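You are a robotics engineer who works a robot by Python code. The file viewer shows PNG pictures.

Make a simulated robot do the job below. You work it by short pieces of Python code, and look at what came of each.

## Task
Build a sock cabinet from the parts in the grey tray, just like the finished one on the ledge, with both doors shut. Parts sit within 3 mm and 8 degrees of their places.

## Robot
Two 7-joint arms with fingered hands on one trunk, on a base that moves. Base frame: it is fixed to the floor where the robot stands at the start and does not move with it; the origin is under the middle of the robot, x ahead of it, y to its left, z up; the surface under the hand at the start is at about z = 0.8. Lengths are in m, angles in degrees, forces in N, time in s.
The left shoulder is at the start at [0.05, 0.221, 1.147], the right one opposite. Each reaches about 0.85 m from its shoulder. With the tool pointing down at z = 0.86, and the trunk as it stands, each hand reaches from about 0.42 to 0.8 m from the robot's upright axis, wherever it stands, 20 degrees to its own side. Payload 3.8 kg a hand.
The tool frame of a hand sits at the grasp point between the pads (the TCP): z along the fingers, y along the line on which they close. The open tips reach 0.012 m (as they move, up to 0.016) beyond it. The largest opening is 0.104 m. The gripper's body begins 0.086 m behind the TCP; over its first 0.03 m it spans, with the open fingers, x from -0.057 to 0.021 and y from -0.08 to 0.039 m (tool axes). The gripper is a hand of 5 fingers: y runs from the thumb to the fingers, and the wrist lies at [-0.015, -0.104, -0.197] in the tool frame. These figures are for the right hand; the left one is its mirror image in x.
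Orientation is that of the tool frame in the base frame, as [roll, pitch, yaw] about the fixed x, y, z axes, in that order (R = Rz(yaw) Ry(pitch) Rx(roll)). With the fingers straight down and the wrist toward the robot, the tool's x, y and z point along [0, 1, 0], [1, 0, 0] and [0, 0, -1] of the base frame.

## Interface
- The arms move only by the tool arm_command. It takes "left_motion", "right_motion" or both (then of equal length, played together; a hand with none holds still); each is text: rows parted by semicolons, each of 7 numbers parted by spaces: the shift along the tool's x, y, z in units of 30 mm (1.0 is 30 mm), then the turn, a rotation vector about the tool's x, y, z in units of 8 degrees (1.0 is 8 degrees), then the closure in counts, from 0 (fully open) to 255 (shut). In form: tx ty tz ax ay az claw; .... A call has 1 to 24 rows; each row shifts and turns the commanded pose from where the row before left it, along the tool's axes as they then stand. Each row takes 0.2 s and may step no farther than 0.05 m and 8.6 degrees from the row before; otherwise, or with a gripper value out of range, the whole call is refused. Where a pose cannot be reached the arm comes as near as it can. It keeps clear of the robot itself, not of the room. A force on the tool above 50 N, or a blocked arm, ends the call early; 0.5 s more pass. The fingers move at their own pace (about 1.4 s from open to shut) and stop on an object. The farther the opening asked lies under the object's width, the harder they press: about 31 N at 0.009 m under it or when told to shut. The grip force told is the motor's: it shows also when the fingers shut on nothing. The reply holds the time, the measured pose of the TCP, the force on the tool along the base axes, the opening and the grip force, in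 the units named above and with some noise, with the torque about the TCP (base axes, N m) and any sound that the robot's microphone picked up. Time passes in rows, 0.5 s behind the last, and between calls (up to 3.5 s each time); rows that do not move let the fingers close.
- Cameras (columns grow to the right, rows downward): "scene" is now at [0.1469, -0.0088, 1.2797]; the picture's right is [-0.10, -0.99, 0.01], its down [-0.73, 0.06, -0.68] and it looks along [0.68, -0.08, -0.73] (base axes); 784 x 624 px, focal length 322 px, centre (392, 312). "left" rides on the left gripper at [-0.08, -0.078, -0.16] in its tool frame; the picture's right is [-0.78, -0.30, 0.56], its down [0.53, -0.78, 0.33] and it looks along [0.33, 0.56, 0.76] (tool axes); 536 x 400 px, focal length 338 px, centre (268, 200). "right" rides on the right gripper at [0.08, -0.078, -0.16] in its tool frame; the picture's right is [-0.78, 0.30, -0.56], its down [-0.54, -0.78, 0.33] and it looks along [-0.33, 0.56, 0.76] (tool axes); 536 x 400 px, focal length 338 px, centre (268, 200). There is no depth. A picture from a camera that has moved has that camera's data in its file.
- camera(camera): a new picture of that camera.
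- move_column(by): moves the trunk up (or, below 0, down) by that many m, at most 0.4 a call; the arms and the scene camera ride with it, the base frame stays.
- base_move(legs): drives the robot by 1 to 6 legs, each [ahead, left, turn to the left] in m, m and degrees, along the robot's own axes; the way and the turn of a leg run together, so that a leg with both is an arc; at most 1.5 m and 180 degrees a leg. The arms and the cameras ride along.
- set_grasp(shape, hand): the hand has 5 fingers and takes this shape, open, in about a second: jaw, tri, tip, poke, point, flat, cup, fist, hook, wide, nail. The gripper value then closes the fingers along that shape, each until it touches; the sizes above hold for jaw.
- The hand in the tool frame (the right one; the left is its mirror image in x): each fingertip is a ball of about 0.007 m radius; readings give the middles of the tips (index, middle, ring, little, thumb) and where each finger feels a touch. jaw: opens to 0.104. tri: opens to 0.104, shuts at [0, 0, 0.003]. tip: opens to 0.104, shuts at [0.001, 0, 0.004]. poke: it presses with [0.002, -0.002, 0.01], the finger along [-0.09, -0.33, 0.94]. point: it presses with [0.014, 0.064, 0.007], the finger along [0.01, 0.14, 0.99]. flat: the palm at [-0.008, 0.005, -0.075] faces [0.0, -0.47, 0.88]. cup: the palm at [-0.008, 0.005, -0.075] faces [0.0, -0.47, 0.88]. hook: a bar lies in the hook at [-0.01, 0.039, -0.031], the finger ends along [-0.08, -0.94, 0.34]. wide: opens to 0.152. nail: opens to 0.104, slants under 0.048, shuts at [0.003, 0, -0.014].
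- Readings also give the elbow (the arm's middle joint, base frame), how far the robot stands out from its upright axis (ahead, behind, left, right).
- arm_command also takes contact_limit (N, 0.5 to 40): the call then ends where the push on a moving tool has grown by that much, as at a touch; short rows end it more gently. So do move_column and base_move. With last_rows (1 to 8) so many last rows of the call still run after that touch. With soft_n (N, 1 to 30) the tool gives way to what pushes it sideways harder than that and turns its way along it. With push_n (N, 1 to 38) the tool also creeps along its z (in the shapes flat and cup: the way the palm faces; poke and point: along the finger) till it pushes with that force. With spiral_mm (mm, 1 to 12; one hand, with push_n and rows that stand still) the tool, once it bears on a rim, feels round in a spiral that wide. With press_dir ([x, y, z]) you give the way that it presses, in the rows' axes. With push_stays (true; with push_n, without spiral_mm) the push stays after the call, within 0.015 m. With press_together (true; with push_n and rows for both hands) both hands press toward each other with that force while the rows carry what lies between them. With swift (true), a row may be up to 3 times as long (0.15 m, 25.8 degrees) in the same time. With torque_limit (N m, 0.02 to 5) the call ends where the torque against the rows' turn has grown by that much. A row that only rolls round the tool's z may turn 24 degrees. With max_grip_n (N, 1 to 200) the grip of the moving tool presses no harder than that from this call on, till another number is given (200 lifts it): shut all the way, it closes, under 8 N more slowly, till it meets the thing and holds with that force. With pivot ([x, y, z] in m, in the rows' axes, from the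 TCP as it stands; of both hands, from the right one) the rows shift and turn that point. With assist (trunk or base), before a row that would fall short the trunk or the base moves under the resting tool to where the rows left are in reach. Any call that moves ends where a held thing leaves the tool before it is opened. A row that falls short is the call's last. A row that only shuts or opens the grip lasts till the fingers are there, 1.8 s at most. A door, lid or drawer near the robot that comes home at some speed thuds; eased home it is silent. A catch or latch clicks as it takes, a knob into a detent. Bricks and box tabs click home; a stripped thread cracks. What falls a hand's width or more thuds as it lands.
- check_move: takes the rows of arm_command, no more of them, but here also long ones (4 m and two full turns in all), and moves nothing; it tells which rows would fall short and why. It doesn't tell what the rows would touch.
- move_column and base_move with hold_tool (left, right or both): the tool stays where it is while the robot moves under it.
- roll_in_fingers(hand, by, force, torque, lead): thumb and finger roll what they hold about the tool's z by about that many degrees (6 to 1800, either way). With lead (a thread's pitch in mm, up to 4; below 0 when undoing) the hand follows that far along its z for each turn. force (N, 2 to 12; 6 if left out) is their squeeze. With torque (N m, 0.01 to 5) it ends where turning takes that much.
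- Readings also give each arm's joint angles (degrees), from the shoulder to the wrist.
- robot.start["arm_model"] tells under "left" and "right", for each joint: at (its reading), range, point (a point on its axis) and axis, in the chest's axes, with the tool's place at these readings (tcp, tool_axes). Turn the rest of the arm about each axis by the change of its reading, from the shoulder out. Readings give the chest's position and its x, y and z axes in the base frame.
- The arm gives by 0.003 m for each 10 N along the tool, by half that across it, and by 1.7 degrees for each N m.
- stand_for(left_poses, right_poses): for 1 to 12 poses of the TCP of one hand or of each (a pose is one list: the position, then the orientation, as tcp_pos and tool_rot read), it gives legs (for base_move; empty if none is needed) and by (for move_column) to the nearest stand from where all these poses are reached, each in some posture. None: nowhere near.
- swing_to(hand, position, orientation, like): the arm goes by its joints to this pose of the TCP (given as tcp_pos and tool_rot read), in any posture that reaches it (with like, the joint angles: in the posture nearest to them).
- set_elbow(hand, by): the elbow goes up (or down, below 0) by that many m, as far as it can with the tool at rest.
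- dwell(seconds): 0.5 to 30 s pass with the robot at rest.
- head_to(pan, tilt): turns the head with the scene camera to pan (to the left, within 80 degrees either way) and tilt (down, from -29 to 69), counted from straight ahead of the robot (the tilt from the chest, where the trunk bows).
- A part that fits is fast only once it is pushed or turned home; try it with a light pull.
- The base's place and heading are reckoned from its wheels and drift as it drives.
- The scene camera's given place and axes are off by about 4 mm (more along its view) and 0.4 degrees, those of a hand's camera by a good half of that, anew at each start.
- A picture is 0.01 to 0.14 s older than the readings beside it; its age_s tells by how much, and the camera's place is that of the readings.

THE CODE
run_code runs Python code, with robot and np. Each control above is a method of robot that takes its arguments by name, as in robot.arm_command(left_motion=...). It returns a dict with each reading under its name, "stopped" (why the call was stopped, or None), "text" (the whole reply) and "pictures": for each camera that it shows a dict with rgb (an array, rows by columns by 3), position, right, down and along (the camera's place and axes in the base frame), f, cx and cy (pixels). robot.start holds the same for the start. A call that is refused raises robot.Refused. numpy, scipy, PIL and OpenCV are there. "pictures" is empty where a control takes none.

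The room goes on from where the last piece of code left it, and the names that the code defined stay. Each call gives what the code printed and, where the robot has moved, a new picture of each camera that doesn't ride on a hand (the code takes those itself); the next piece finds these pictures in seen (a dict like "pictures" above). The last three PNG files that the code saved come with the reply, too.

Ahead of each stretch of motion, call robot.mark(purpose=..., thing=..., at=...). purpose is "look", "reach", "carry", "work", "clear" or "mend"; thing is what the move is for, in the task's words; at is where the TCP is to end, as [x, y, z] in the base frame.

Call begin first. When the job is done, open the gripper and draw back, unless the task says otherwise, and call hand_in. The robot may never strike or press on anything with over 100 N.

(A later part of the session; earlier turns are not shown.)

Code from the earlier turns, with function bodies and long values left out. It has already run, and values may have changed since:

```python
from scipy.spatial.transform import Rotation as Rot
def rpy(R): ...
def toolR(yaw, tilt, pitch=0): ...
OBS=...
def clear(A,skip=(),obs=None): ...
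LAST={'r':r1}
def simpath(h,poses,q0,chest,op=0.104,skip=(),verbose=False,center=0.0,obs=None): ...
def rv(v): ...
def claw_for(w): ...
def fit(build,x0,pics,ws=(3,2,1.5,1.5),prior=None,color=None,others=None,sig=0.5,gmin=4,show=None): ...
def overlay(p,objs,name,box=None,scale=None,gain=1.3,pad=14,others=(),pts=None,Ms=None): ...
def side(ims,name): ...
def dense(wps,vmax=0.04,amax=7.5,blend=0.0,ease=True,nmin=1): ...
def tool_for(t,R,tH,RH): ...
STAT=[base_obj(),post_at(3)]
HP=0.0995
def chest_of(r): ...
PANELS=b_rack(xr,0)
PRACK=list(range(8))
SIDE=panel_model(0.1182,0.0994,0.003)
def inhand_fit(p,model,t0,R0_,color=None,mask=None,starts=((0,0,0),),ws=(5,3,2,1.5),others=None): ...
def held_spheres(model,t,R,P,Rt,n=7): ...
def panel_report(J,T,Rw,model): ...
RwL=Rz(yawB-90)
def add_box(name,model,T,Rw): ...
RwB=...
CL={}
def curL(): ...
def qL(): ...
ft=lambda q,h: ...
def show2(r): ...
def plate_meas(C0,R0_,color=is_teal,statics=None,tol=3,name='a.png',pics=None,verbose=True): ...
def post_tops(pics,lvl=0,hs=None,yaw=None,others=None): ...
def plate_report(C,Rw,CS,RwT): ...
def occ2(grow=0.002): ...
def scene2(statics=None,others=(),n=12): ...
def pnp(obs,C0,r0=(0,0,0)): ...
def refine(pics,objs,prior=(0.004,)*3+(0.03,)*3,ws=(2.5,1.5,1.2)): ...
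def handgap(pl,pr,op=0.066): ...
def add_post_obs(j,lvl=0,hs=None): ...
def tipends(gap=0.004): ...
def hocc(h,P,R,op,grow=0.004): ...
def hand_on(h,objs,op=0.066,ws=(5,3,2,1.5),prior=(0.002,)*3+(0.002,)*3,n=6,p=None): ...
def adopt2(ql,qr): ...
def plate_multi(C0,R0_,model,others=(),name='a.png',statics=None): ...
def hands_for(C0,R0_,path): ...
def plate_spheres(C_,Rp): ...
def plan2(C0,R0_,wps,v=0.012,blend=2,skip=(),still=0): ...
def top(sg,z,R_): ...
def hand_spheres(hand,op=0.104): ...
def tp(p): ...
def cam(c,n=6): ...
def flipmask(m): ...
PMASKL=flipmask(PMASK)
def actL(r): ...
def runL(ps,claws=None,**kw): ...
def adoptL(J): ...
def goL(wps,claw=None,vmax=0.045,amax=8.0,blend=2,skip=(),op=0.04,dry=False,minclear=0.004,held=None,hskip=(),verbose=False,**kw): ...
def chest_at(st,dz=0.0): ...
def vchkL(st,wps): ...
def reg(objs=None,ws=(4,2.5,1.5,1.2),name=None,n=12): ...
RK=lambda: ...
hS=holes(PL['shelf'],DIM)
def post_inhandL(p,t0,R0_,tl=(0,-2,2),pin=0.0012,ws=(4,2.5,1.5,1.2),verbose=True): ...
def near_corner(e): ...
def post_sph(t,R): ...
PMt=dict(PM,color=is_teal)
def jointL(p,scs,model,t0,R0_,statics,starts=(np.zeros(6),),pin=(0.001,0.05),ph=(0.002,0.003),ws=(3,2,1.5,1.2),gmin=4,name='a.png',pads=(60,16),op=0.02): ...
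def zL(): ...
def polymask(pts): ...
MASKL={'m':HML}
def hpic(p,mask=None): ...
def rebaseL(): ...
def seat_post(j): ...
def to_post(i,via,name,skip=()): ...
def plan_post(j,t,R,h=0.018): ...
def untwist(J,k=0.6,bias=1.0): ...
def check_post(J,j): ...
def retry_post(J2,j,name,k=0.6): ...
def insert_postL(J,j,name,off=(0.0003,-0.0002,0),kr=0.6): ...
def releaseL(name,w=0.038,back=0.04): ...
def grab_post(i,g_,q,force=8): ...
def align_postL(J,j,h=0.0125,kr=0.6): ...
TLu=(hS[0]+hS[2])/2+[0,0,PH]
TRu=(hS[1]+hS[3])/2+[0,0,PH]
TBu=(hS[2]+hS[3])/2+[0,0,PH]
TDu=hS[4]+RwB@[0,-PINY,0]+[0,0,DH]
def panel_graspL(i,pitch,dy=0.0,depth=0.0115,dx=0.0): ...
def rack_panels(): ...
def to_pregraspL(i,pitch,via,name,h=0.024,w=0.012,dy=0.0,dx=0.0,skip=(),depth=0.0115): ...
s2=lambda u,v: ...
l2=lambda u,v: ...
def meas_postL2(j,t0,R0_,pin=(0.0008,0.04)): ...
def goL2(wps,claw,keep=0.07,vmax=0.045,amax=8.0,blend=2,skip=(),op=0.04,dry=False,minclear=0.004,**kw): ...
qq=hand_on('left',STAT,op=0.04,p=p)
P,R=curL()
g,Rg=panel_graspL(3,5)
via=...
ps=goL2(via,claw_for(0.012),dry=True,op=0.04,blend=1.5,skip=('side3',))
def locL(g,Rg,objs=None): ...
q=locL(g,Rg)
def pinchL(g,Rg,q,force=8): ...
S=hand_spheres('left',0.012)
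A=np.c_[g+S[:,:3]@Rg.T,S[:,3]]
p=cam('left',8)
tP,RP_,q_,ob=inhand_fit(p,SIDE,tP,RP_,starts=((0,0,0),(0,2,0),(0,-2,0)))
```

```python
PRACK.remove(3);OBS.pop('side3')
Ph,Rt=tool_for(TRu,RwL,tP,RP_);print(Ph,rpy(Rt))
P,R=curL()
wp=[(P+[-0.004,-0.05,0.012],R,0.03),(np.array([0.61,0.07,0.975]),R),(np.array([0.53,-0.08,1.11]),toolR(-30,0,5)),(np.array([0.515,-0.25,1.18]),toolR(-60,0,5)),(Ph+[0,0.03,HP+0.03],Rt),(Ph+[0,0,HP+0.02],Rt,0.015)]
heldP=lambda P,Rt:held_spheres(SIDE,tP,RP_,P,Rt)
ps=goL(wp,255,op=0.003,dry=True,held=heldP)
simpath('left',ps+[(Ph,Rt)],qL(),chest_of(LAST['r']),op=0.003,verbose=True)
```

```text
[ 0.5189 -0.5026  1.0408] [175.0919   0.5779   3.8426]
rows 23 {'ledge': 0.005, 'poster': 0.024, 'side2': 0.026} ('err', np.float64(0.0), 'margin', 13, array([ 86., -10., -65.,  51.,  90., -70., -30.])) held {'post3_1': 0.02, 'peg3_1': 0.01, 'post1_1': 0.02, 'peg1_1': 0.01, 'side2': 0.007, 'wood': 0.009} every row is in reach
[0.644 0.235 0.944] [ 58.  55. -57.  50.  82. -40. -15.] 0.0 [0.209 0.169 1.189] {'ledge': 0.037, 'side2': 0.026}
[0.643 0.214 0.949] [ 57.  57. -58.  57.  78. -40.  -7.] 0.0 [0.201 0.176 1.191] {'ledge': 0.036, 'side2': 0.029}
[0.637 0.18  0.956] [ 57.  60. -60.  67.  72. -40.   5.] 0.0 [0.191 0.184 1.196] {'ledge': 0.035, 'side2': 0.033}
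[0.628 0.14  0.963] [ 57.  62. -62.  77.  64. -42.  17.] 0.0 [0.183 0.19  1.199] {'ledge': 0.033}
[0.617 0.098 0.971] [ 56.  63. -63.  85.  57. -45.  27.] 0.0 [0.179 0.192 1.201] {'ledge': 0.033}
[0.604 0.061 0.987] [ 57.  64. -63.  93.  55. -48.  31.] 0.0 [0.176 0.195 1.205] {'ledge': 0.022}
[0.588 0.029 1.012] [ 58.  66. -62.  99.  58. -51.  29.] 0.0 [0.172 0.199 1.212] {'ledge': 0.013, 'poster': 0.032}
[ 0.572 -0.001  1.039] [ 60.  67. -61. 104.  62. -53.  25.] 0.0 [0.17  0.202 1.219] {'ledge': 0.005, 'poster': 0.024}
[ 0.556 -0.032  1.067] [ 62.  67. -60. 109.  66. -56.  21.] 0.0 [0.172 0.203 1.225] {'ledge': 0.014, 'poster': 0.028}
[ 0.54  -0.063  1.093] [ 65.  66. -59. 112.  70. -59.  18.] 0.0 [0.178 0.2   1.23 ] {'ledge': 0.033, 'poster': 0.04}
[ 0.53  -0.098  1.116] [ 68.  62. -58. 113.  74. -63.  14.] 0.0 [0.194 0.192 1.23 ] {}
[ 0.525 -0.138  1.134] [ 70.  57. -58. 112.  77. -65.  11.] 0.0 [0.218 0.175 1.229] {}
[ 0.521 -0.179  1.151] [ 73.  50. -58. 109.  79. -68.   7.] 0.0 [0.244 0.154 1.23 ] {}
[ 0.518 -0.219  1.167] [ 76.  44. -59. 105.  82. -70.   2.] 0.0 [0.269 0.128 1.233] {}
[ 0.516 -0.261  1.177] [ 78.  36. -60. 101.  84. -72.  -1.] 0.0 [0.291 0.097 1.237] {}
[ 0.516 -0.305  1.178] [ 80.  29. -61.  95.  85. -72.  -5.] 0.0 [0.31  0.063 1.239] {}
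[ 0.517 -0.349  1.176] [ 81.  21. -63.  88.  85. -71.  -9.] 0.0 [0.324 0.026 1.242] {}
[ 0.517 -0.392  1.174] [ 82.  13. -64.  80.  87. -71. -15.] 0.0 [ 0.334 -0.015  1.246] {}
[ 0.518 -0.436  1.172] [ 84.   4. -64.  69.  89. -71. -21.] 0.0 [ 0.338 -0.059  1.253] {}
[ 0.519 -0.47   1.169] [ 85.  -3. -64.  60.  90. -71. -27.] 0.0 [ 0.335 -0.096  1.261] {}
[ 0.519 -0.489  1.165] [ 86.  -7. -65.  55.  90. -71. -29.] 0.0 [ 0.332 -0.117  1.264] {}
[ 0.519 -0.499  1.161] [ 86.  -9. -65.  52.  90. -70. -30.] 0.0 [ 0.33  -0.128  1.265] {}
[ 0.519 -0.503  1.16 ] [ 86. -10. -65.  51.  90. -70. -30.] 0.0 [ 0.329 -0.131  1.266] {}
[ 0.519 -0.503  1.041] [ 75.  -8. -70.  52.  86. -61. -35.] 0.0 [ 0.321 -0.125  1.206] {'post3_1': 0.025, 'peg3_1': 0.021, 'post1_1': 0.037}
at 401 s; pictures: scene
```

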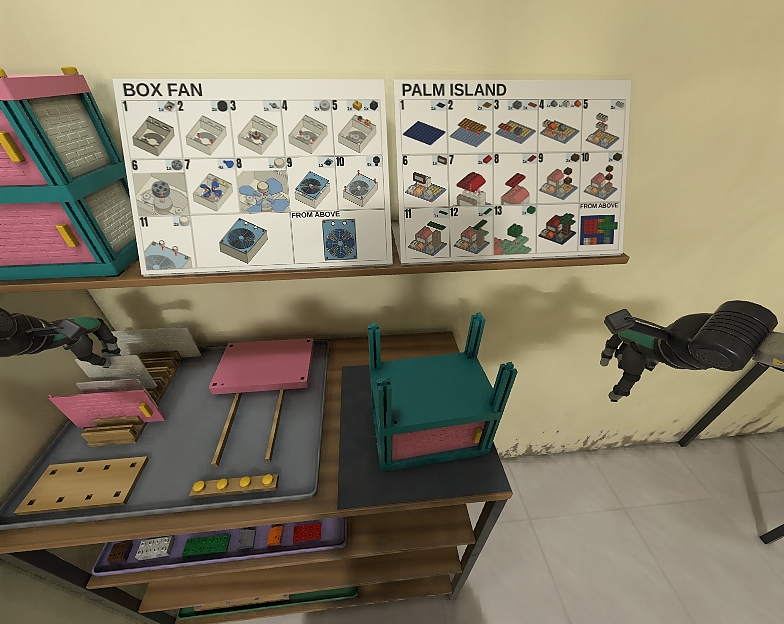

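```python
wp=[(P+[-0.003,-0.05,0.012],R,0.03),(np.array([0.605,0.075,0.965]),R),(np.array([0.53,-0.03,1.04]),toolR(-18,0,5)),(np.array([0.51,-0.14,1.135]),toolR(-40,0,5)),(np.array([0.512,-0.26,1.182]),toolR(-62,0,5)),(Ph+[0,0.03,HP+0.03],Rt),(Ph+[0,0,HP+0.02],Rt,0.015)]
ps=goL(wp,255,op=0.003,dry=True,held=heldP)
r=goL(wp,255,op=0.003,held=heldP,minclear=0.006)
def meas_panelL(model,t,R,T,Rw,starts=((0,0,0),),statics=None,color=None,ws0=(4,3,2,1.5),pads=(40,16)):
    p=cam('left',8);statics=statics or STAT
    t,R,q_,ob=inhand_fit(p,model,t,R,starts=starts,ws=ws0,color=color)
    s=scene2(others=ob)
    J=jointL(p,[s],model,t,R,statics,pin=(0.001,0.05),ph=(0.002,0.004),gmin=6,pads=pads)
    J['corners']=panel_report(J,T,Rw,model);return J
J=meas_panelL(SIDE,tP,RP_,TRu,RwL,starts=((0,0,0),(0,2,0),(0,-2,0)))
```

```text
rows 23 {'side2': 0.026} ('err', np.float64(0.0), 'margin', 13, array([ 86., -10., -65.,  51.,  90., -70., -30.])) held {'post3_1': 0.02, 'peg3_1': 0.01, 'post1_1': 0.02, 'peg1_1': 0.01, 'door2': 0.023, 'side2': 0.005, 'wood': 0.009} every row is in reach
rows 23 {'side2': 0.026} ('err', np.float64(0.0), 'margin', 13, array([ 86., -10., -65.,  51.,  90., -70., -30.])) held {'post3_1': 0.02, 'peg3_1': 0.01, 'post1_1': 0.02, 'peg1_1': 0.01, 'door2': 0.023, 'side2': 0.005, 'wood': 0.009} every row is in reach
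Traceback (most recent call last):
  File "code214", line 3, in <module>
    r=goL(wp,255,op=0.003,held=heldP,minclear=0.006)
  File "code163", line 46, in goL
    if not dry: raise RuntimeError('path not run')
                ^^^^^^^^^^^^^^^^^^^^^^^^^^^^^^^^^^
RuntimeError: path not run
at 401 s; pictures: scene
```

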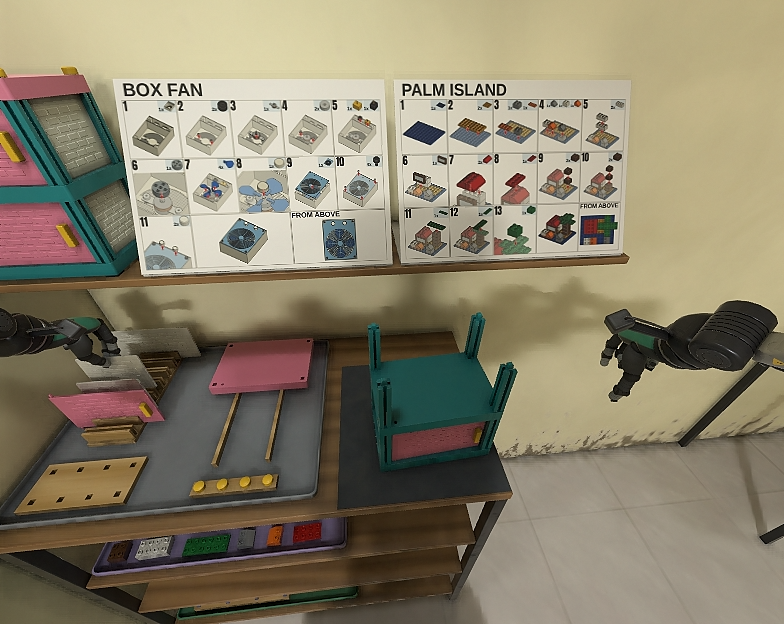

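```python
wp=[(P+[-0.001,-0.05,0.012],R,0.03),(np.array([0.632,0.115,0.96]),R),(np.array([0.595,0.055,0.972]),R),(np.array([0.53,-0.03,1.04]),toolR(-18,0,5)),(np.array([0.51,-0.14,1.135]),toolR(-40,0,5)),(np.array([0.512,-0.26,1.182]),toolR(-62,0,5)),(Ph+[0,0.03,HP+0.03],Rt),(Ph+[0,0,HP+0.02],Rt,0.015)]
ps=goL(wp,255,op=0.003,dry=True,held=heldP)
r=goL(wp,255,op=0.003,held=heldP,minclear=0.006)
def meas_panelL(model,t,R,T,Rw,starts=((0,0,0),),statics=None,color=None,ws0=(4,3,2,1.5),pads=(40,16)):
    p=cam('left',8);statics=statics or STAT
    t,R,q_,ob=inhand_fit(p,model,t,R,starts=starts,ws=ws0,color=color)
    s=scene2(others=ob)
    J=jointL(p,[s],model,t,R,statics,pin=(0.001,0.05),ph=(0.002,0.004),gmin=6,pads=pads)
    J['corners']=panel_report(J,T,Rw,model);return J
J=meas_panelL(SIDE,tP,RP_,TRu,RwL,starts=((0,0,0),(0,2,0),(0,-2,0)))
```

```text
rows 23 {'side2': 0.026} ('err', np.float64(0.0), 'margin', 13, array([ 86., -10., -65.,  51.,  90., -70., -30.])) held {'post3_1': 0.02, 'peg3_1': 0.01, 'post1_1': 0.02, 'peg1_1': 0.01, 'side2': 0.013, 'wood': 0.01} every row is in reach
t 405.7 stop None | left [0.5277, -0.4974, 1.1558] [175.6, 0.5, 4.5] F [-0.2, -0.1, -0.3] w 0.0001 g 8.1 q [90.5, -8.7, -73.0, 50.1, 98.8, -66.2, -31.2]
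    left_touch: [[-0.0077, 0.0018, 0.0037], [0.0091, 0.0011, 0.0046], -, -, [0.0013, -0.0027, 0.0036]]
inhand [127, 127, 127] [ 0.0004 -0.0004 -0.0088] turn [-0.2 -0.4 -0.6] 175 0.13
scene [-0.1  0.4  0.3] [ 0.01 -0.02 -0.04] 1761 0.21
scores [1779] inhand [ 0.0005 -0.0002 -0.0084] d [ 0.1  0.  -0. ] hand shift [0.4 1.1 0.2] [-0.01 -0.31  0.03] n 2561 med 0.22
bottom corners (normal,along,up) mm [array([ -0.6,   3.3, 114.8]), array([ -1.7,   3.3, 114.3])] rot [ 0.26  0.02 -0.52]
at 406 s; pictures: scene, a.png
```

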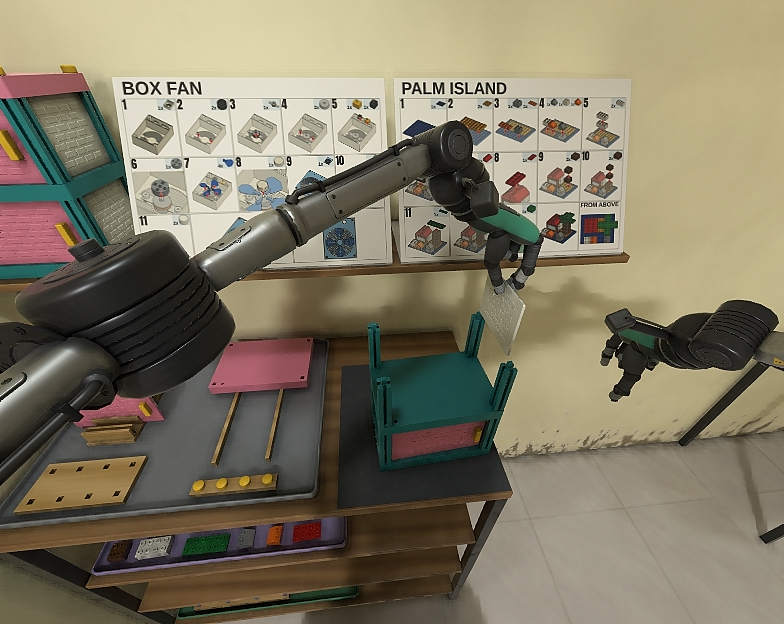

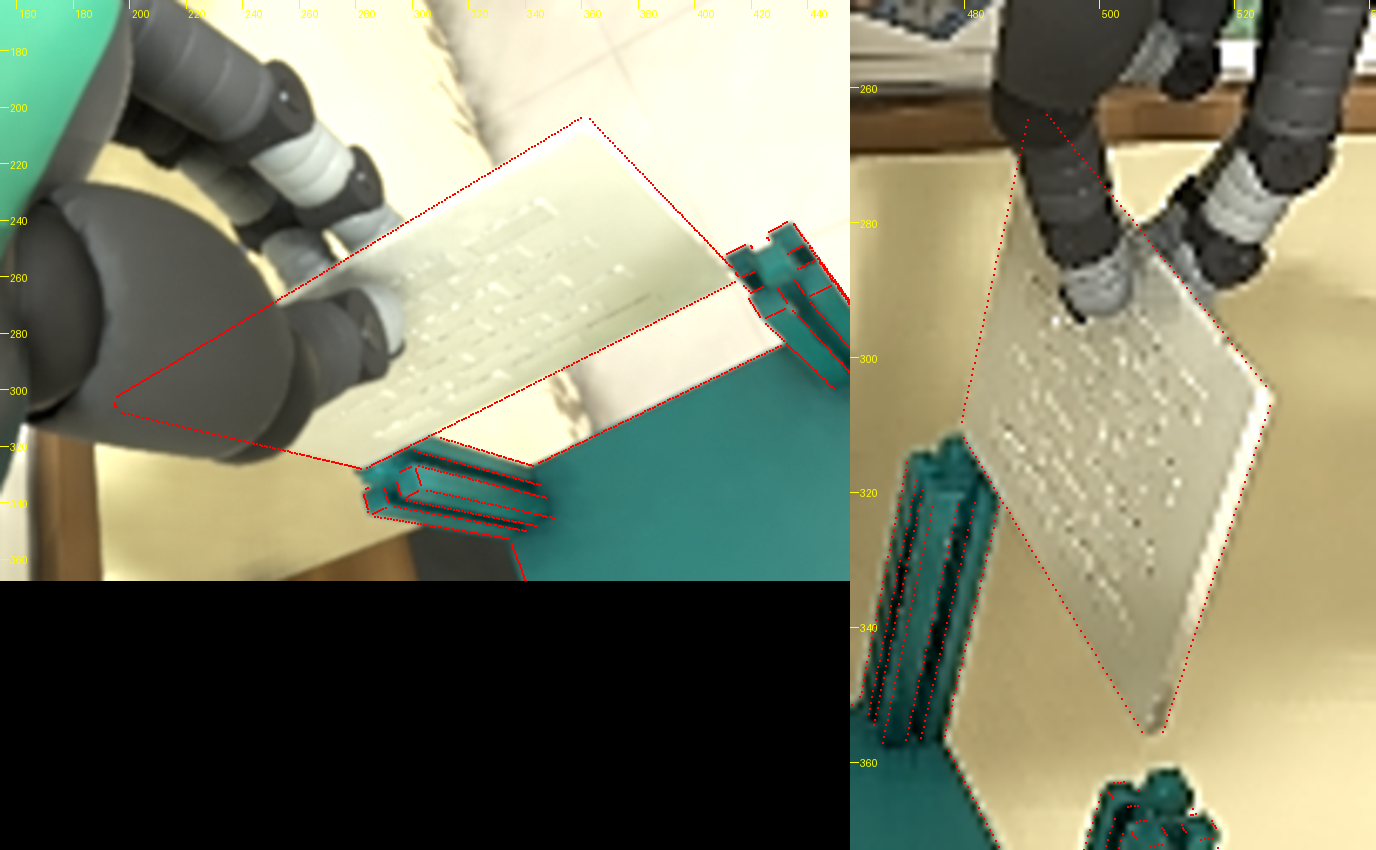

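```python
UP={3:10,2:11,1:12,0:13}
def picsJ(J):
    p,scs=J['pics'];q=hpic(p);Pc,Rc=q['tool'];Pt,Rt=J['tool'];Z=Rt@Rc.T
    q2=dict(q,position=Pt+Z@(np.array(q['position'])-Pc),right=Z@q['right'],down=Z@q['down'],along=Z@q['along'],tool=(Pt,Rt));return [q2]+list(scs)
def upper_tops(pics,js,held=()):
    out={}
    for j in js:
        h=hS[j];oth=[o for i,o in enumerate(STAT) if i!=UP[j]]+list(held)
        b=lambda x,_:[(PMt,h+rv([x[0],x[1],0])@[0,0,HP],rv([x[0],x[1],0])@RwB@rv([0,0,x[2]]))]
        x,info=fit(b,np.zeros(3),pics,ws=(2,1.5,1.2),prior=(0.015,0.015,0.03),others=oth)
        d=RwB.T@(rv([x[0],x[1],0])@[0,0,HP]);out[j]=d[:2];print(j,'top offset (back,left) mm',(d[:2]*1000).round(1),'twist',np.degrees(x[2]).round(1),info['n'],info['med'],(info['sd'][:2]*99).round(2))
    return out
pj=picsJ(J);held=[(SIDE,J['T'],J['Rw'])]
tops=upper_tops(pj,(0,1,2,3),held)
print('hand only');upper_tops(pj[:1],(1,3),held);print('scene only');_=upper_tops(pj[1:],(1,3),held)
```

```text
0 top offset (back,left) mm [0.4 0.1] twist 0.4 212 0.35 [0.35 0.55]
1 top offset (back,left) mm [0.3 0.4] twist 1.3 452 0.23 [0.18 0.14]
2 top offset (back,left) mm [0.2 0.7] twist -0.2 191 0.31 [0.4  0.86]
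3 top offset (back,left) mm [ 0.4 -0.3] twist 1.4 408 0.22 [0.24 0.36]
hand only
1 top offset (back,left) mm [0.3 0.5] twist 1.5 240 0.36 [0.21 0.14]
3 top offset (back,left) mm [ 0.3 -0.3] twist 1.2 243 0.28 [0.25 0.37]
scene only
1 top offset (back,left) mm [0.2 0.1] twist -0.0 213 0.11 [0.49 0.65]
3 top offset (back,left) mm [-0.1 -0.3] twist 0.8 164 0.18 [0.71 1.36]
at 406 s; pictures: none, as the robot has not moved
```

```python
def align_panelL(J,T,Rw,h,off=(0,0,0)):
    adoptL(J);Ph,Rt=tool_for(T+Rw@np.array(off,float),Rw,J['t'],J['R']);return runL([(Ph+[0,0,h],Rt)],255,contact_limit=2.0)
def lower_panelL(J,T,Rw,h_to,lim=1.5,v=0.004,first=0.0115,off=(0,0,0)):
    adoptL(J);Ph,Rt=tool_for(T+Rw@np.array(off,float),Rw,J['t'],J['R']);h0=curL()[0][2]-Ph[2]
    w=[curL()]+([(Ph+[0,0,min(h0,HP+first)],Rt,0.003)] if h0>HP else [(Ph+[0,0,h0-0.002],Rt,0.003)])+[(Ph+[0,0,h_to],Rt,v)]
    ps=dense(w,blend=0,ease=False,amax=1.5);z0=zL()
    r=runL(ps,255,contact_limit=lim);z1=zL();print('height above home mm',round((h0+z1-z0)*1000,1));return h0+z1-z0
r=align_panelL(J,TRu,RwL,HP+0.012,off=(0,0.0003,0))
J=meas_panelL(SIDE,J['t'],J['R'],TRu,RwL)
```

```text
t 406.5 stop None | left [0.5249, -0.4983, 1.1534] [175.5, 1.0, 5.0] F [-0.4, 0.1, -0.8] w 0.0001 g 7.9 q [91.4, -8.3, -75.1, 50.9, 100.8, -65.0, -30.0]
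    left_touch: [[-0.0079, 0.0022, 0.0043], [0.0089, 0.0019, 0.0041], -, -, [0.002, -0.0021, 0.0028]]
inhand [132] [ 0.0003  0.     -0.0082] turn [0.5 0.  0.1] 187 0.15
scene [-0.2  0.4  0.4] [ 0.02 -0.02 -0.05] 1789 0.2
scores [1779] inhand [ 0.0004  0.0001 -0.0083] d [ 0.  -0.1  0.1] hand shift [ 1.3  0.7 -0.2] [-0.01 -0.33  0.09] n 2584 med 0.23
bottom corners (normal,along,up) mm [array([  1.1,   0.9, 111.4]), array([  1.2,   0.9, 111.1])] rot [0.14 0.16 0.04]
at 407 s; pictures: scene, a.png
```

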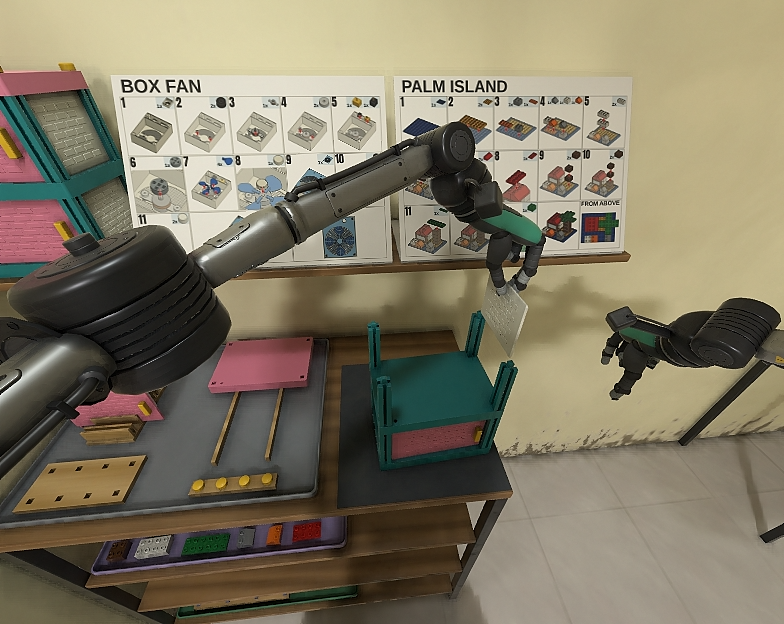

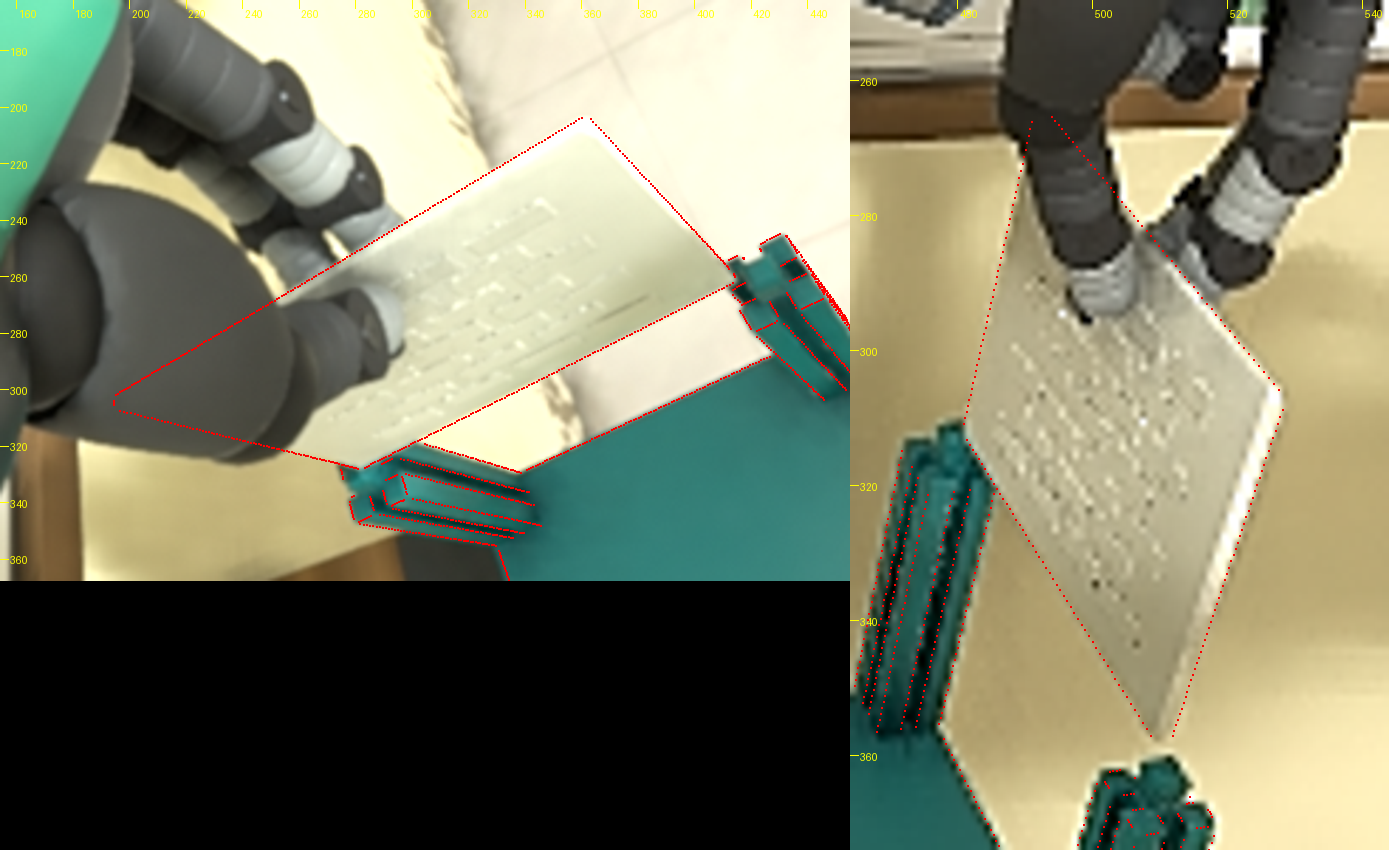

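```python
h=lower_panelL(J,TRu,RwL,HP-0.012,off=(0,0.0003,0))
J=meas_panelL(SIDE,J['t'],J['R'],TRu,RwL)
```

```text
t 408.5 stop None | left [0.525, -0.4983, 1.1288] [174.9, 1.1, 4.9] F [-0.1, 0.4, -1.3] w 0.0001 g 8.2 q [94.0, -6.3, -86.0, 52.7, 111.3, -57.8, -32.1]
    left_touch: [[-0.0078, 0.0015, 0.0033], [0.0087, 0.0022, 0.0038], -, -, [0.0009, -0.0011, 0.0026]]
height above home mm 87.7
inhand [130] [ 0.0004  0.0001 -0.0084] turn [ 0.3 -0.1 -0.1] 184 0.14
scene [-0.2  0.3  0.4] [ 0.01 -0.02 -0.04] 1762 0.21
scores [1759] inhand [ 0.0004  0.0001 -0.0084] d [ 0.  -0.3  0.1] hand shift [0.7 1.8 0.9] [-0.01 -0.39  0.1 ] n 2571 med 0.24
bottom corners (normal,along,up) mm [array([ 0.7,  1.1, 88.8]), array([ 0.3,  1.1, 88.5])] rot [ 0.13 -0.48 -0.21]
at 409 s; pictures: scene, a.png
```

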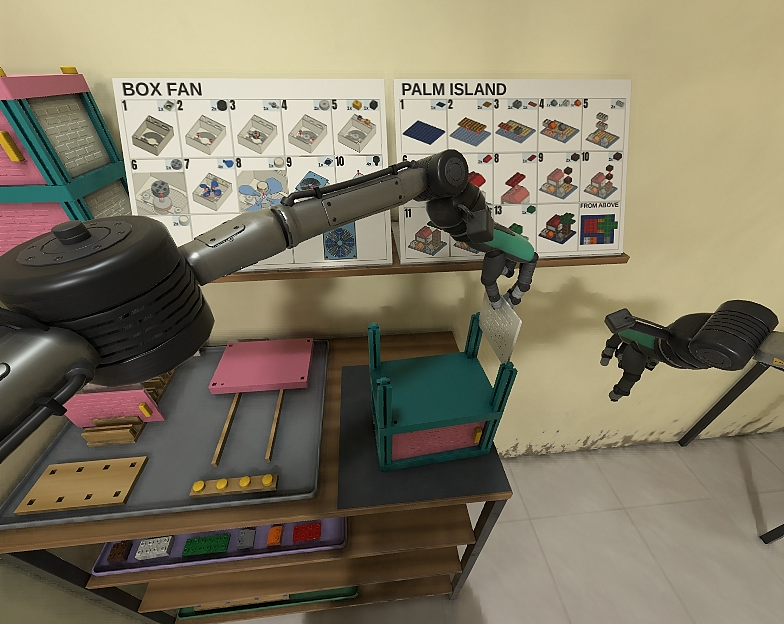

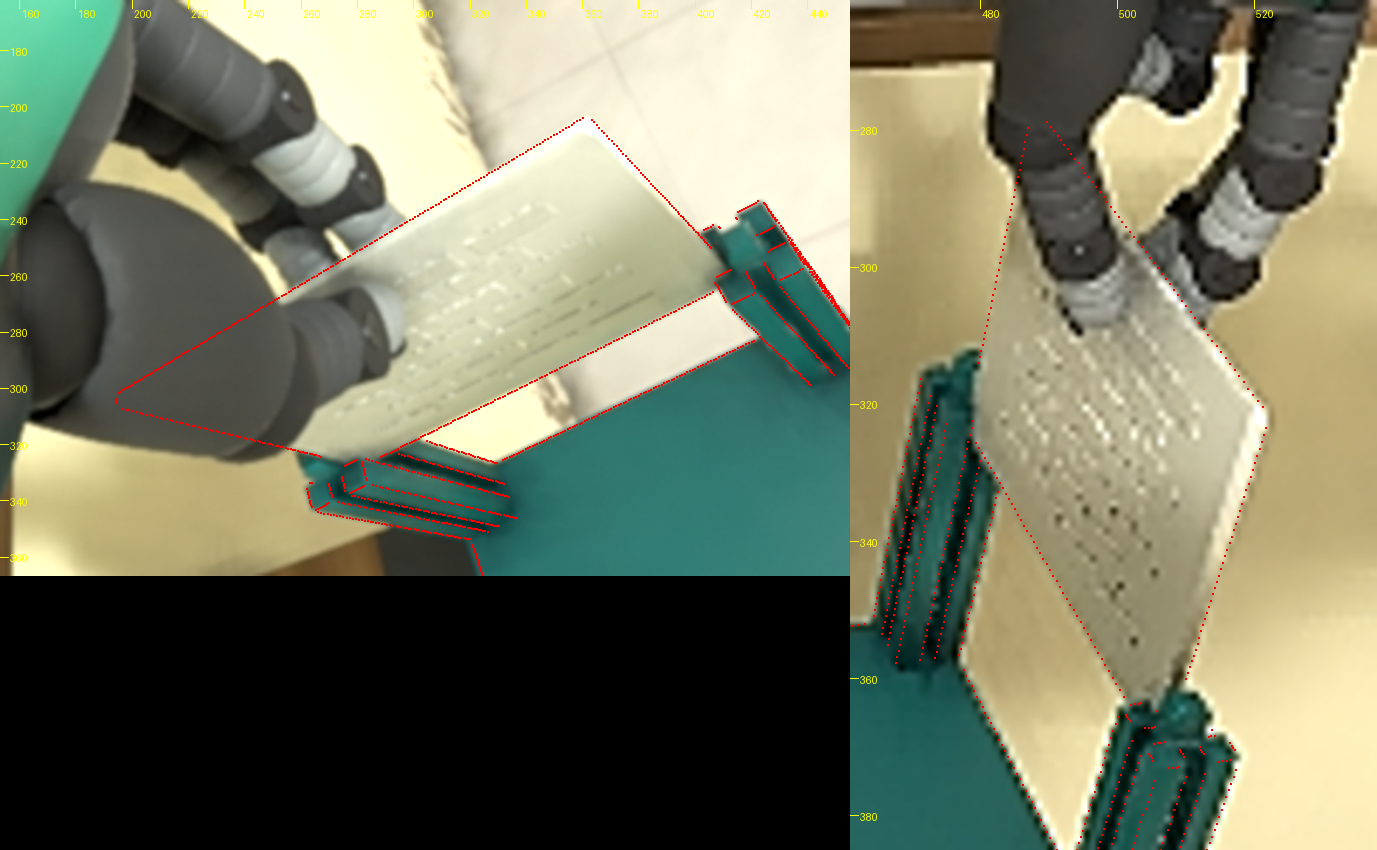

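```python
h=lower_panelL(J,TRu,RwL,-0.003,lim=3.0,v=0.005,off=(0.0002,0.0004,0))
J=meas_panelL(SIDE,J['t'],J['R'],TRu,RwL)
```

```text
t 413.1 stop stopped in row 19 (left hand): the force on the tool changed by as much as was asked; the commanded pose now lies on the row's line, as far along as the tool got | left [0.5246, -0.4976, 1.0415] [175.5, 1.0, 4.9] F [0.1, 0.4, 2.1] w 0.0001 g 7.9 q [85.7, -6.7, -89.8, 52.0, 108.3, -51.5, -35.6]
    left_touch: [[-0.0082, 0.0018, 0.0035], [0.0088, 0.0024, 0.0037], -, -, [0.0008, -0.0022, 0.0028]]
height above home mm 1.2
inhand [148] [ 0.0002  0.0006 -0.0075] turn [-0.9  0.  -0.7] 192 0.09
scene [-0.3  0.4  0.4] [ 0.02 -0.03 -0.03] 1537 0.22
scores [1576] inhand [ 0.0004  0.0004 -0.0075] d [-0.1 -1.1  0.3] hand shift [1.  1.9 2.1] [ 0.1  -0.12 -0.49] n 2356 med 0.26
bottom corners (normal,along,up) mm [array([ 1.4, -3.4, -0.6]), array([-2.4, -3.2,  3.8])] rot [-2.1   0.09 -1.84]
at 413 s; pictures: scene, a.png
```

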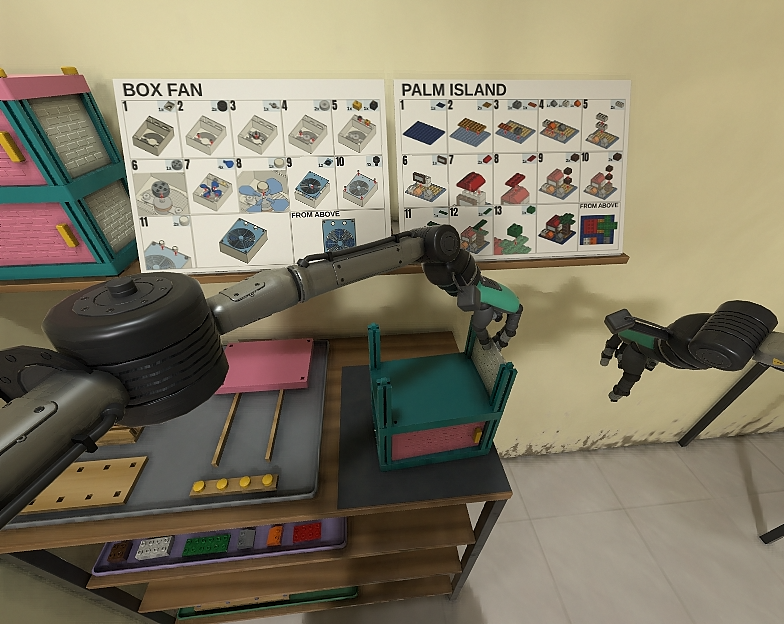

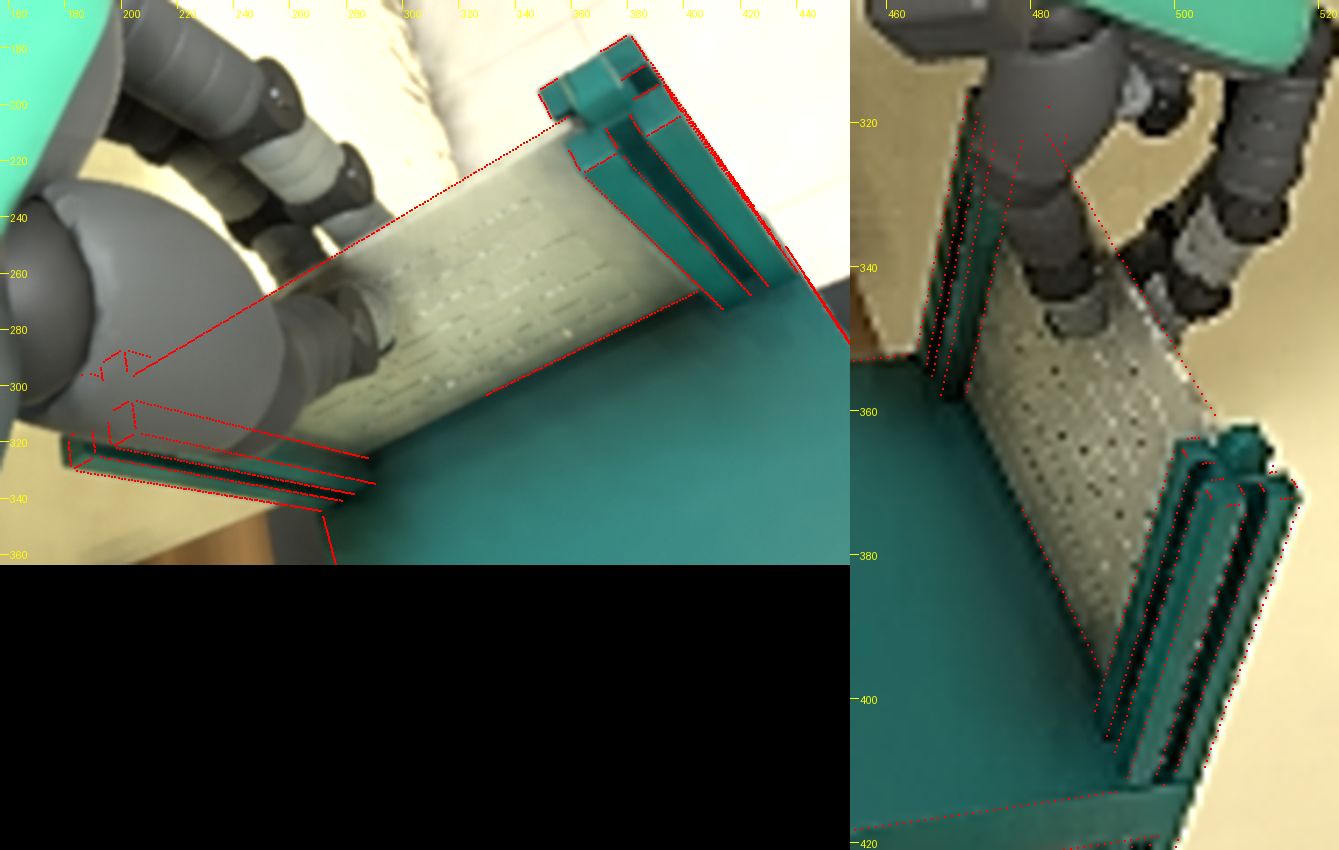

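```python
def release_panelL(name,w=0.018):
    P,R=curL();robot.mark(purpose="clear",thing=name,at=[float(v) for v in P+[0,0,0.04]])
    r=runL([curL()],claw_for(w));p=cam('left',8);q=hand_on('left',STAT,op=w,p=p,ws=(3,2,1.5));CL['p'],CL['R']=q['tool'][0].copy(),q['tool'][1].copy();return q
q=release_panelL("right side panel of the upper storey")
s=scene2(others=[(SIDE,TRu,RwL)])
side([overlay(q,[(SIDE,TRu,RwL)],None,box=(170,150,460,370),scale=3.6,gain=1.0,others=STAT),overlay(s,[(SIDE,TRu,RwL)],None,box=(455,305,525,420),scale=7,gain=1.4,others=STAT)],'a.png')
```

```text
t 414.8 stop None | left [0.5246, -0.4969, 1.041] [175.6, 1.0, 4.9] F [-0.2, 0.0, 0.3] w 0.0169 g 0.0 q [85.6, -6.7, -89.8, 51.9, 108.3, -51.5, -35.7]
    left_mean force: [0.01, 0.11, 0.54]
left delta [ 0.2 -0.8 -1.6] [ 0.   -0.11 -0.22] 813 0.47
scene [-0.3  0.3  0.4] [ 0.02 -0.03 -0.03] 1526 0.22
at 415 s; pictures: scene, a.png
```

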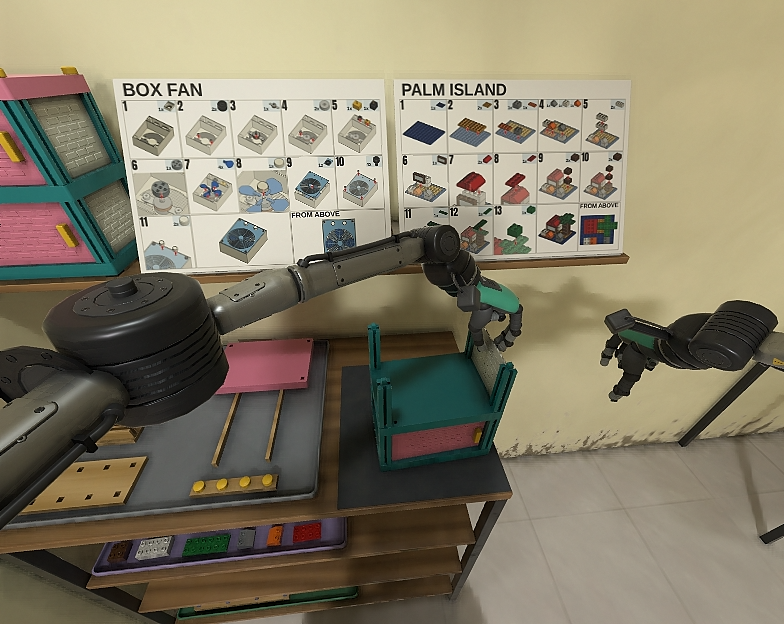

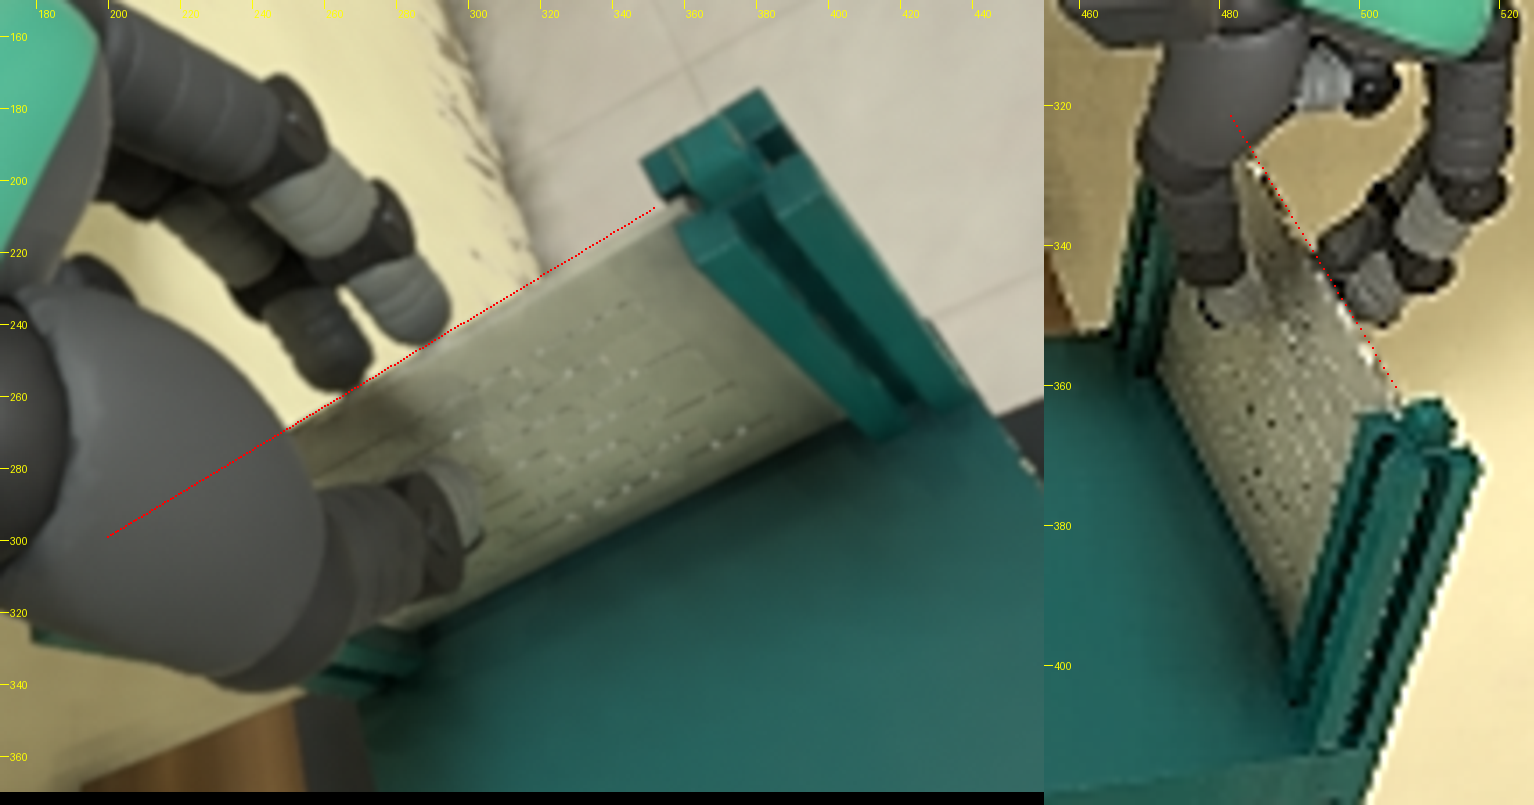

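```python
STAT.append((SIDE,TRu.copy(),RwL.copy()));add_box('sideR1',SIDE,TRu,RwL)
P,R=curL();g,Rg=panel_graspL(2,1)
S=hand_spheres('left',0.012);A=np.c_[g+S[:,:3]@Rg.T,S[:,3]];print({k:round(v,4) for k,v in clear(A).items() if v<0.03})
via=[(P+[0,0,0.04],R,0.02),(np.array([0.51,-0.42,1.11]),toolR(-76,0,4)),(np.array([0.50,-0.24,1.11]),toolR(-52,0,3)),(np.array([0.515,-0.05,1.04]),toolR(-26,0,2)),(np.array([0.56,0.1,0.985]),toolR(-6,0,1)),(g+[-0.012,-0.03,0.048],Rg),(g+[0,0,0.028],Rg,0.02)]
robot.mark(purpose="reach",thing="left side panel of the upper storey, in the grey tray",at=[float(v) for v in g])
r=goL2(via,claw_for(0.012),op=0.018,blend=1.5,skip=('side2',),minclear=0.003)
q=locL(g,Rg)
```

```text
{'door2': 0.0028, 'side2': 0.0035}
rows 23 {'peg3_1': 0.025, 'door2': 0.014, 'sideR1': 0.0} ('err', np.float64(0.0), 'margin', 15, array([  83.,   61., -106.,   54.,  111.,  -31.,  -15.])) held {} every row is in reach
Traceback (most recent call last):
  File "code222", line 6, in <module>
    r=goL2(via,claw_for(0.012),op=0.018,blend=1.5,skip=('side2',),minclear=0.003)
  File "code209", line 8, in goL2
    assert ck.startswith('every row') and min(list(sim[0].values())+[1])>=minclear,'path not run'
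           ^^^^^^^^^^^^^^^^^^^^^^^^^^^^^^^^^^^^^^^^^^^^^^^^^^^^^^^^^^^^^^^^^^^^^^^
AssertionError: path not run
at 415 s; pictures: scene
```

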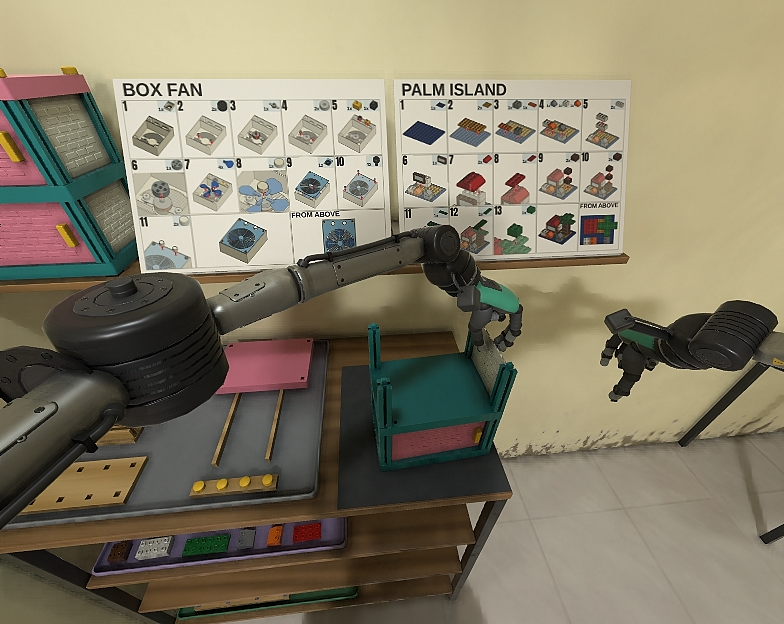

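```python
r=goL2(via,claw_for(0.012),op=0.018,blend=1.5,skip=('side2','sideR1'),minclear=0.003)
q=locL(g,Rg)
```

```text
rows 23 {'peg3_1': 0.025, 'door2': 0.014} ('err', np.float64(0.0), 'margin', 15, array([  83.,   61., -106.,   54.,  111.,  -31.,  -15.])) held {} every row is in reach
t 419.7 stop None | left [0.6049, 0.2478, 0.9354] [179.4, 0.3, 91.1] F [-0.8, 1.0, 0.5] w 0.0136 g 0.0 q [82.1, 63.8, -103.0, 58.5, 105.1, -32.0, -10.7]
left delta [-1.3 -1.1 -1.2] [ 0.06 -0.07  0.12] 724 0.27
pre [-7.9  0.6 29.4] [ 0.3  -0.2  -0.62] [[-0.008, 0.0128, 0.0043], [0.0088, 0.013, 0.0034], [-0.0002, -0.0147, 0.0033]]
at 420 s; pictures: scene, a.png
```

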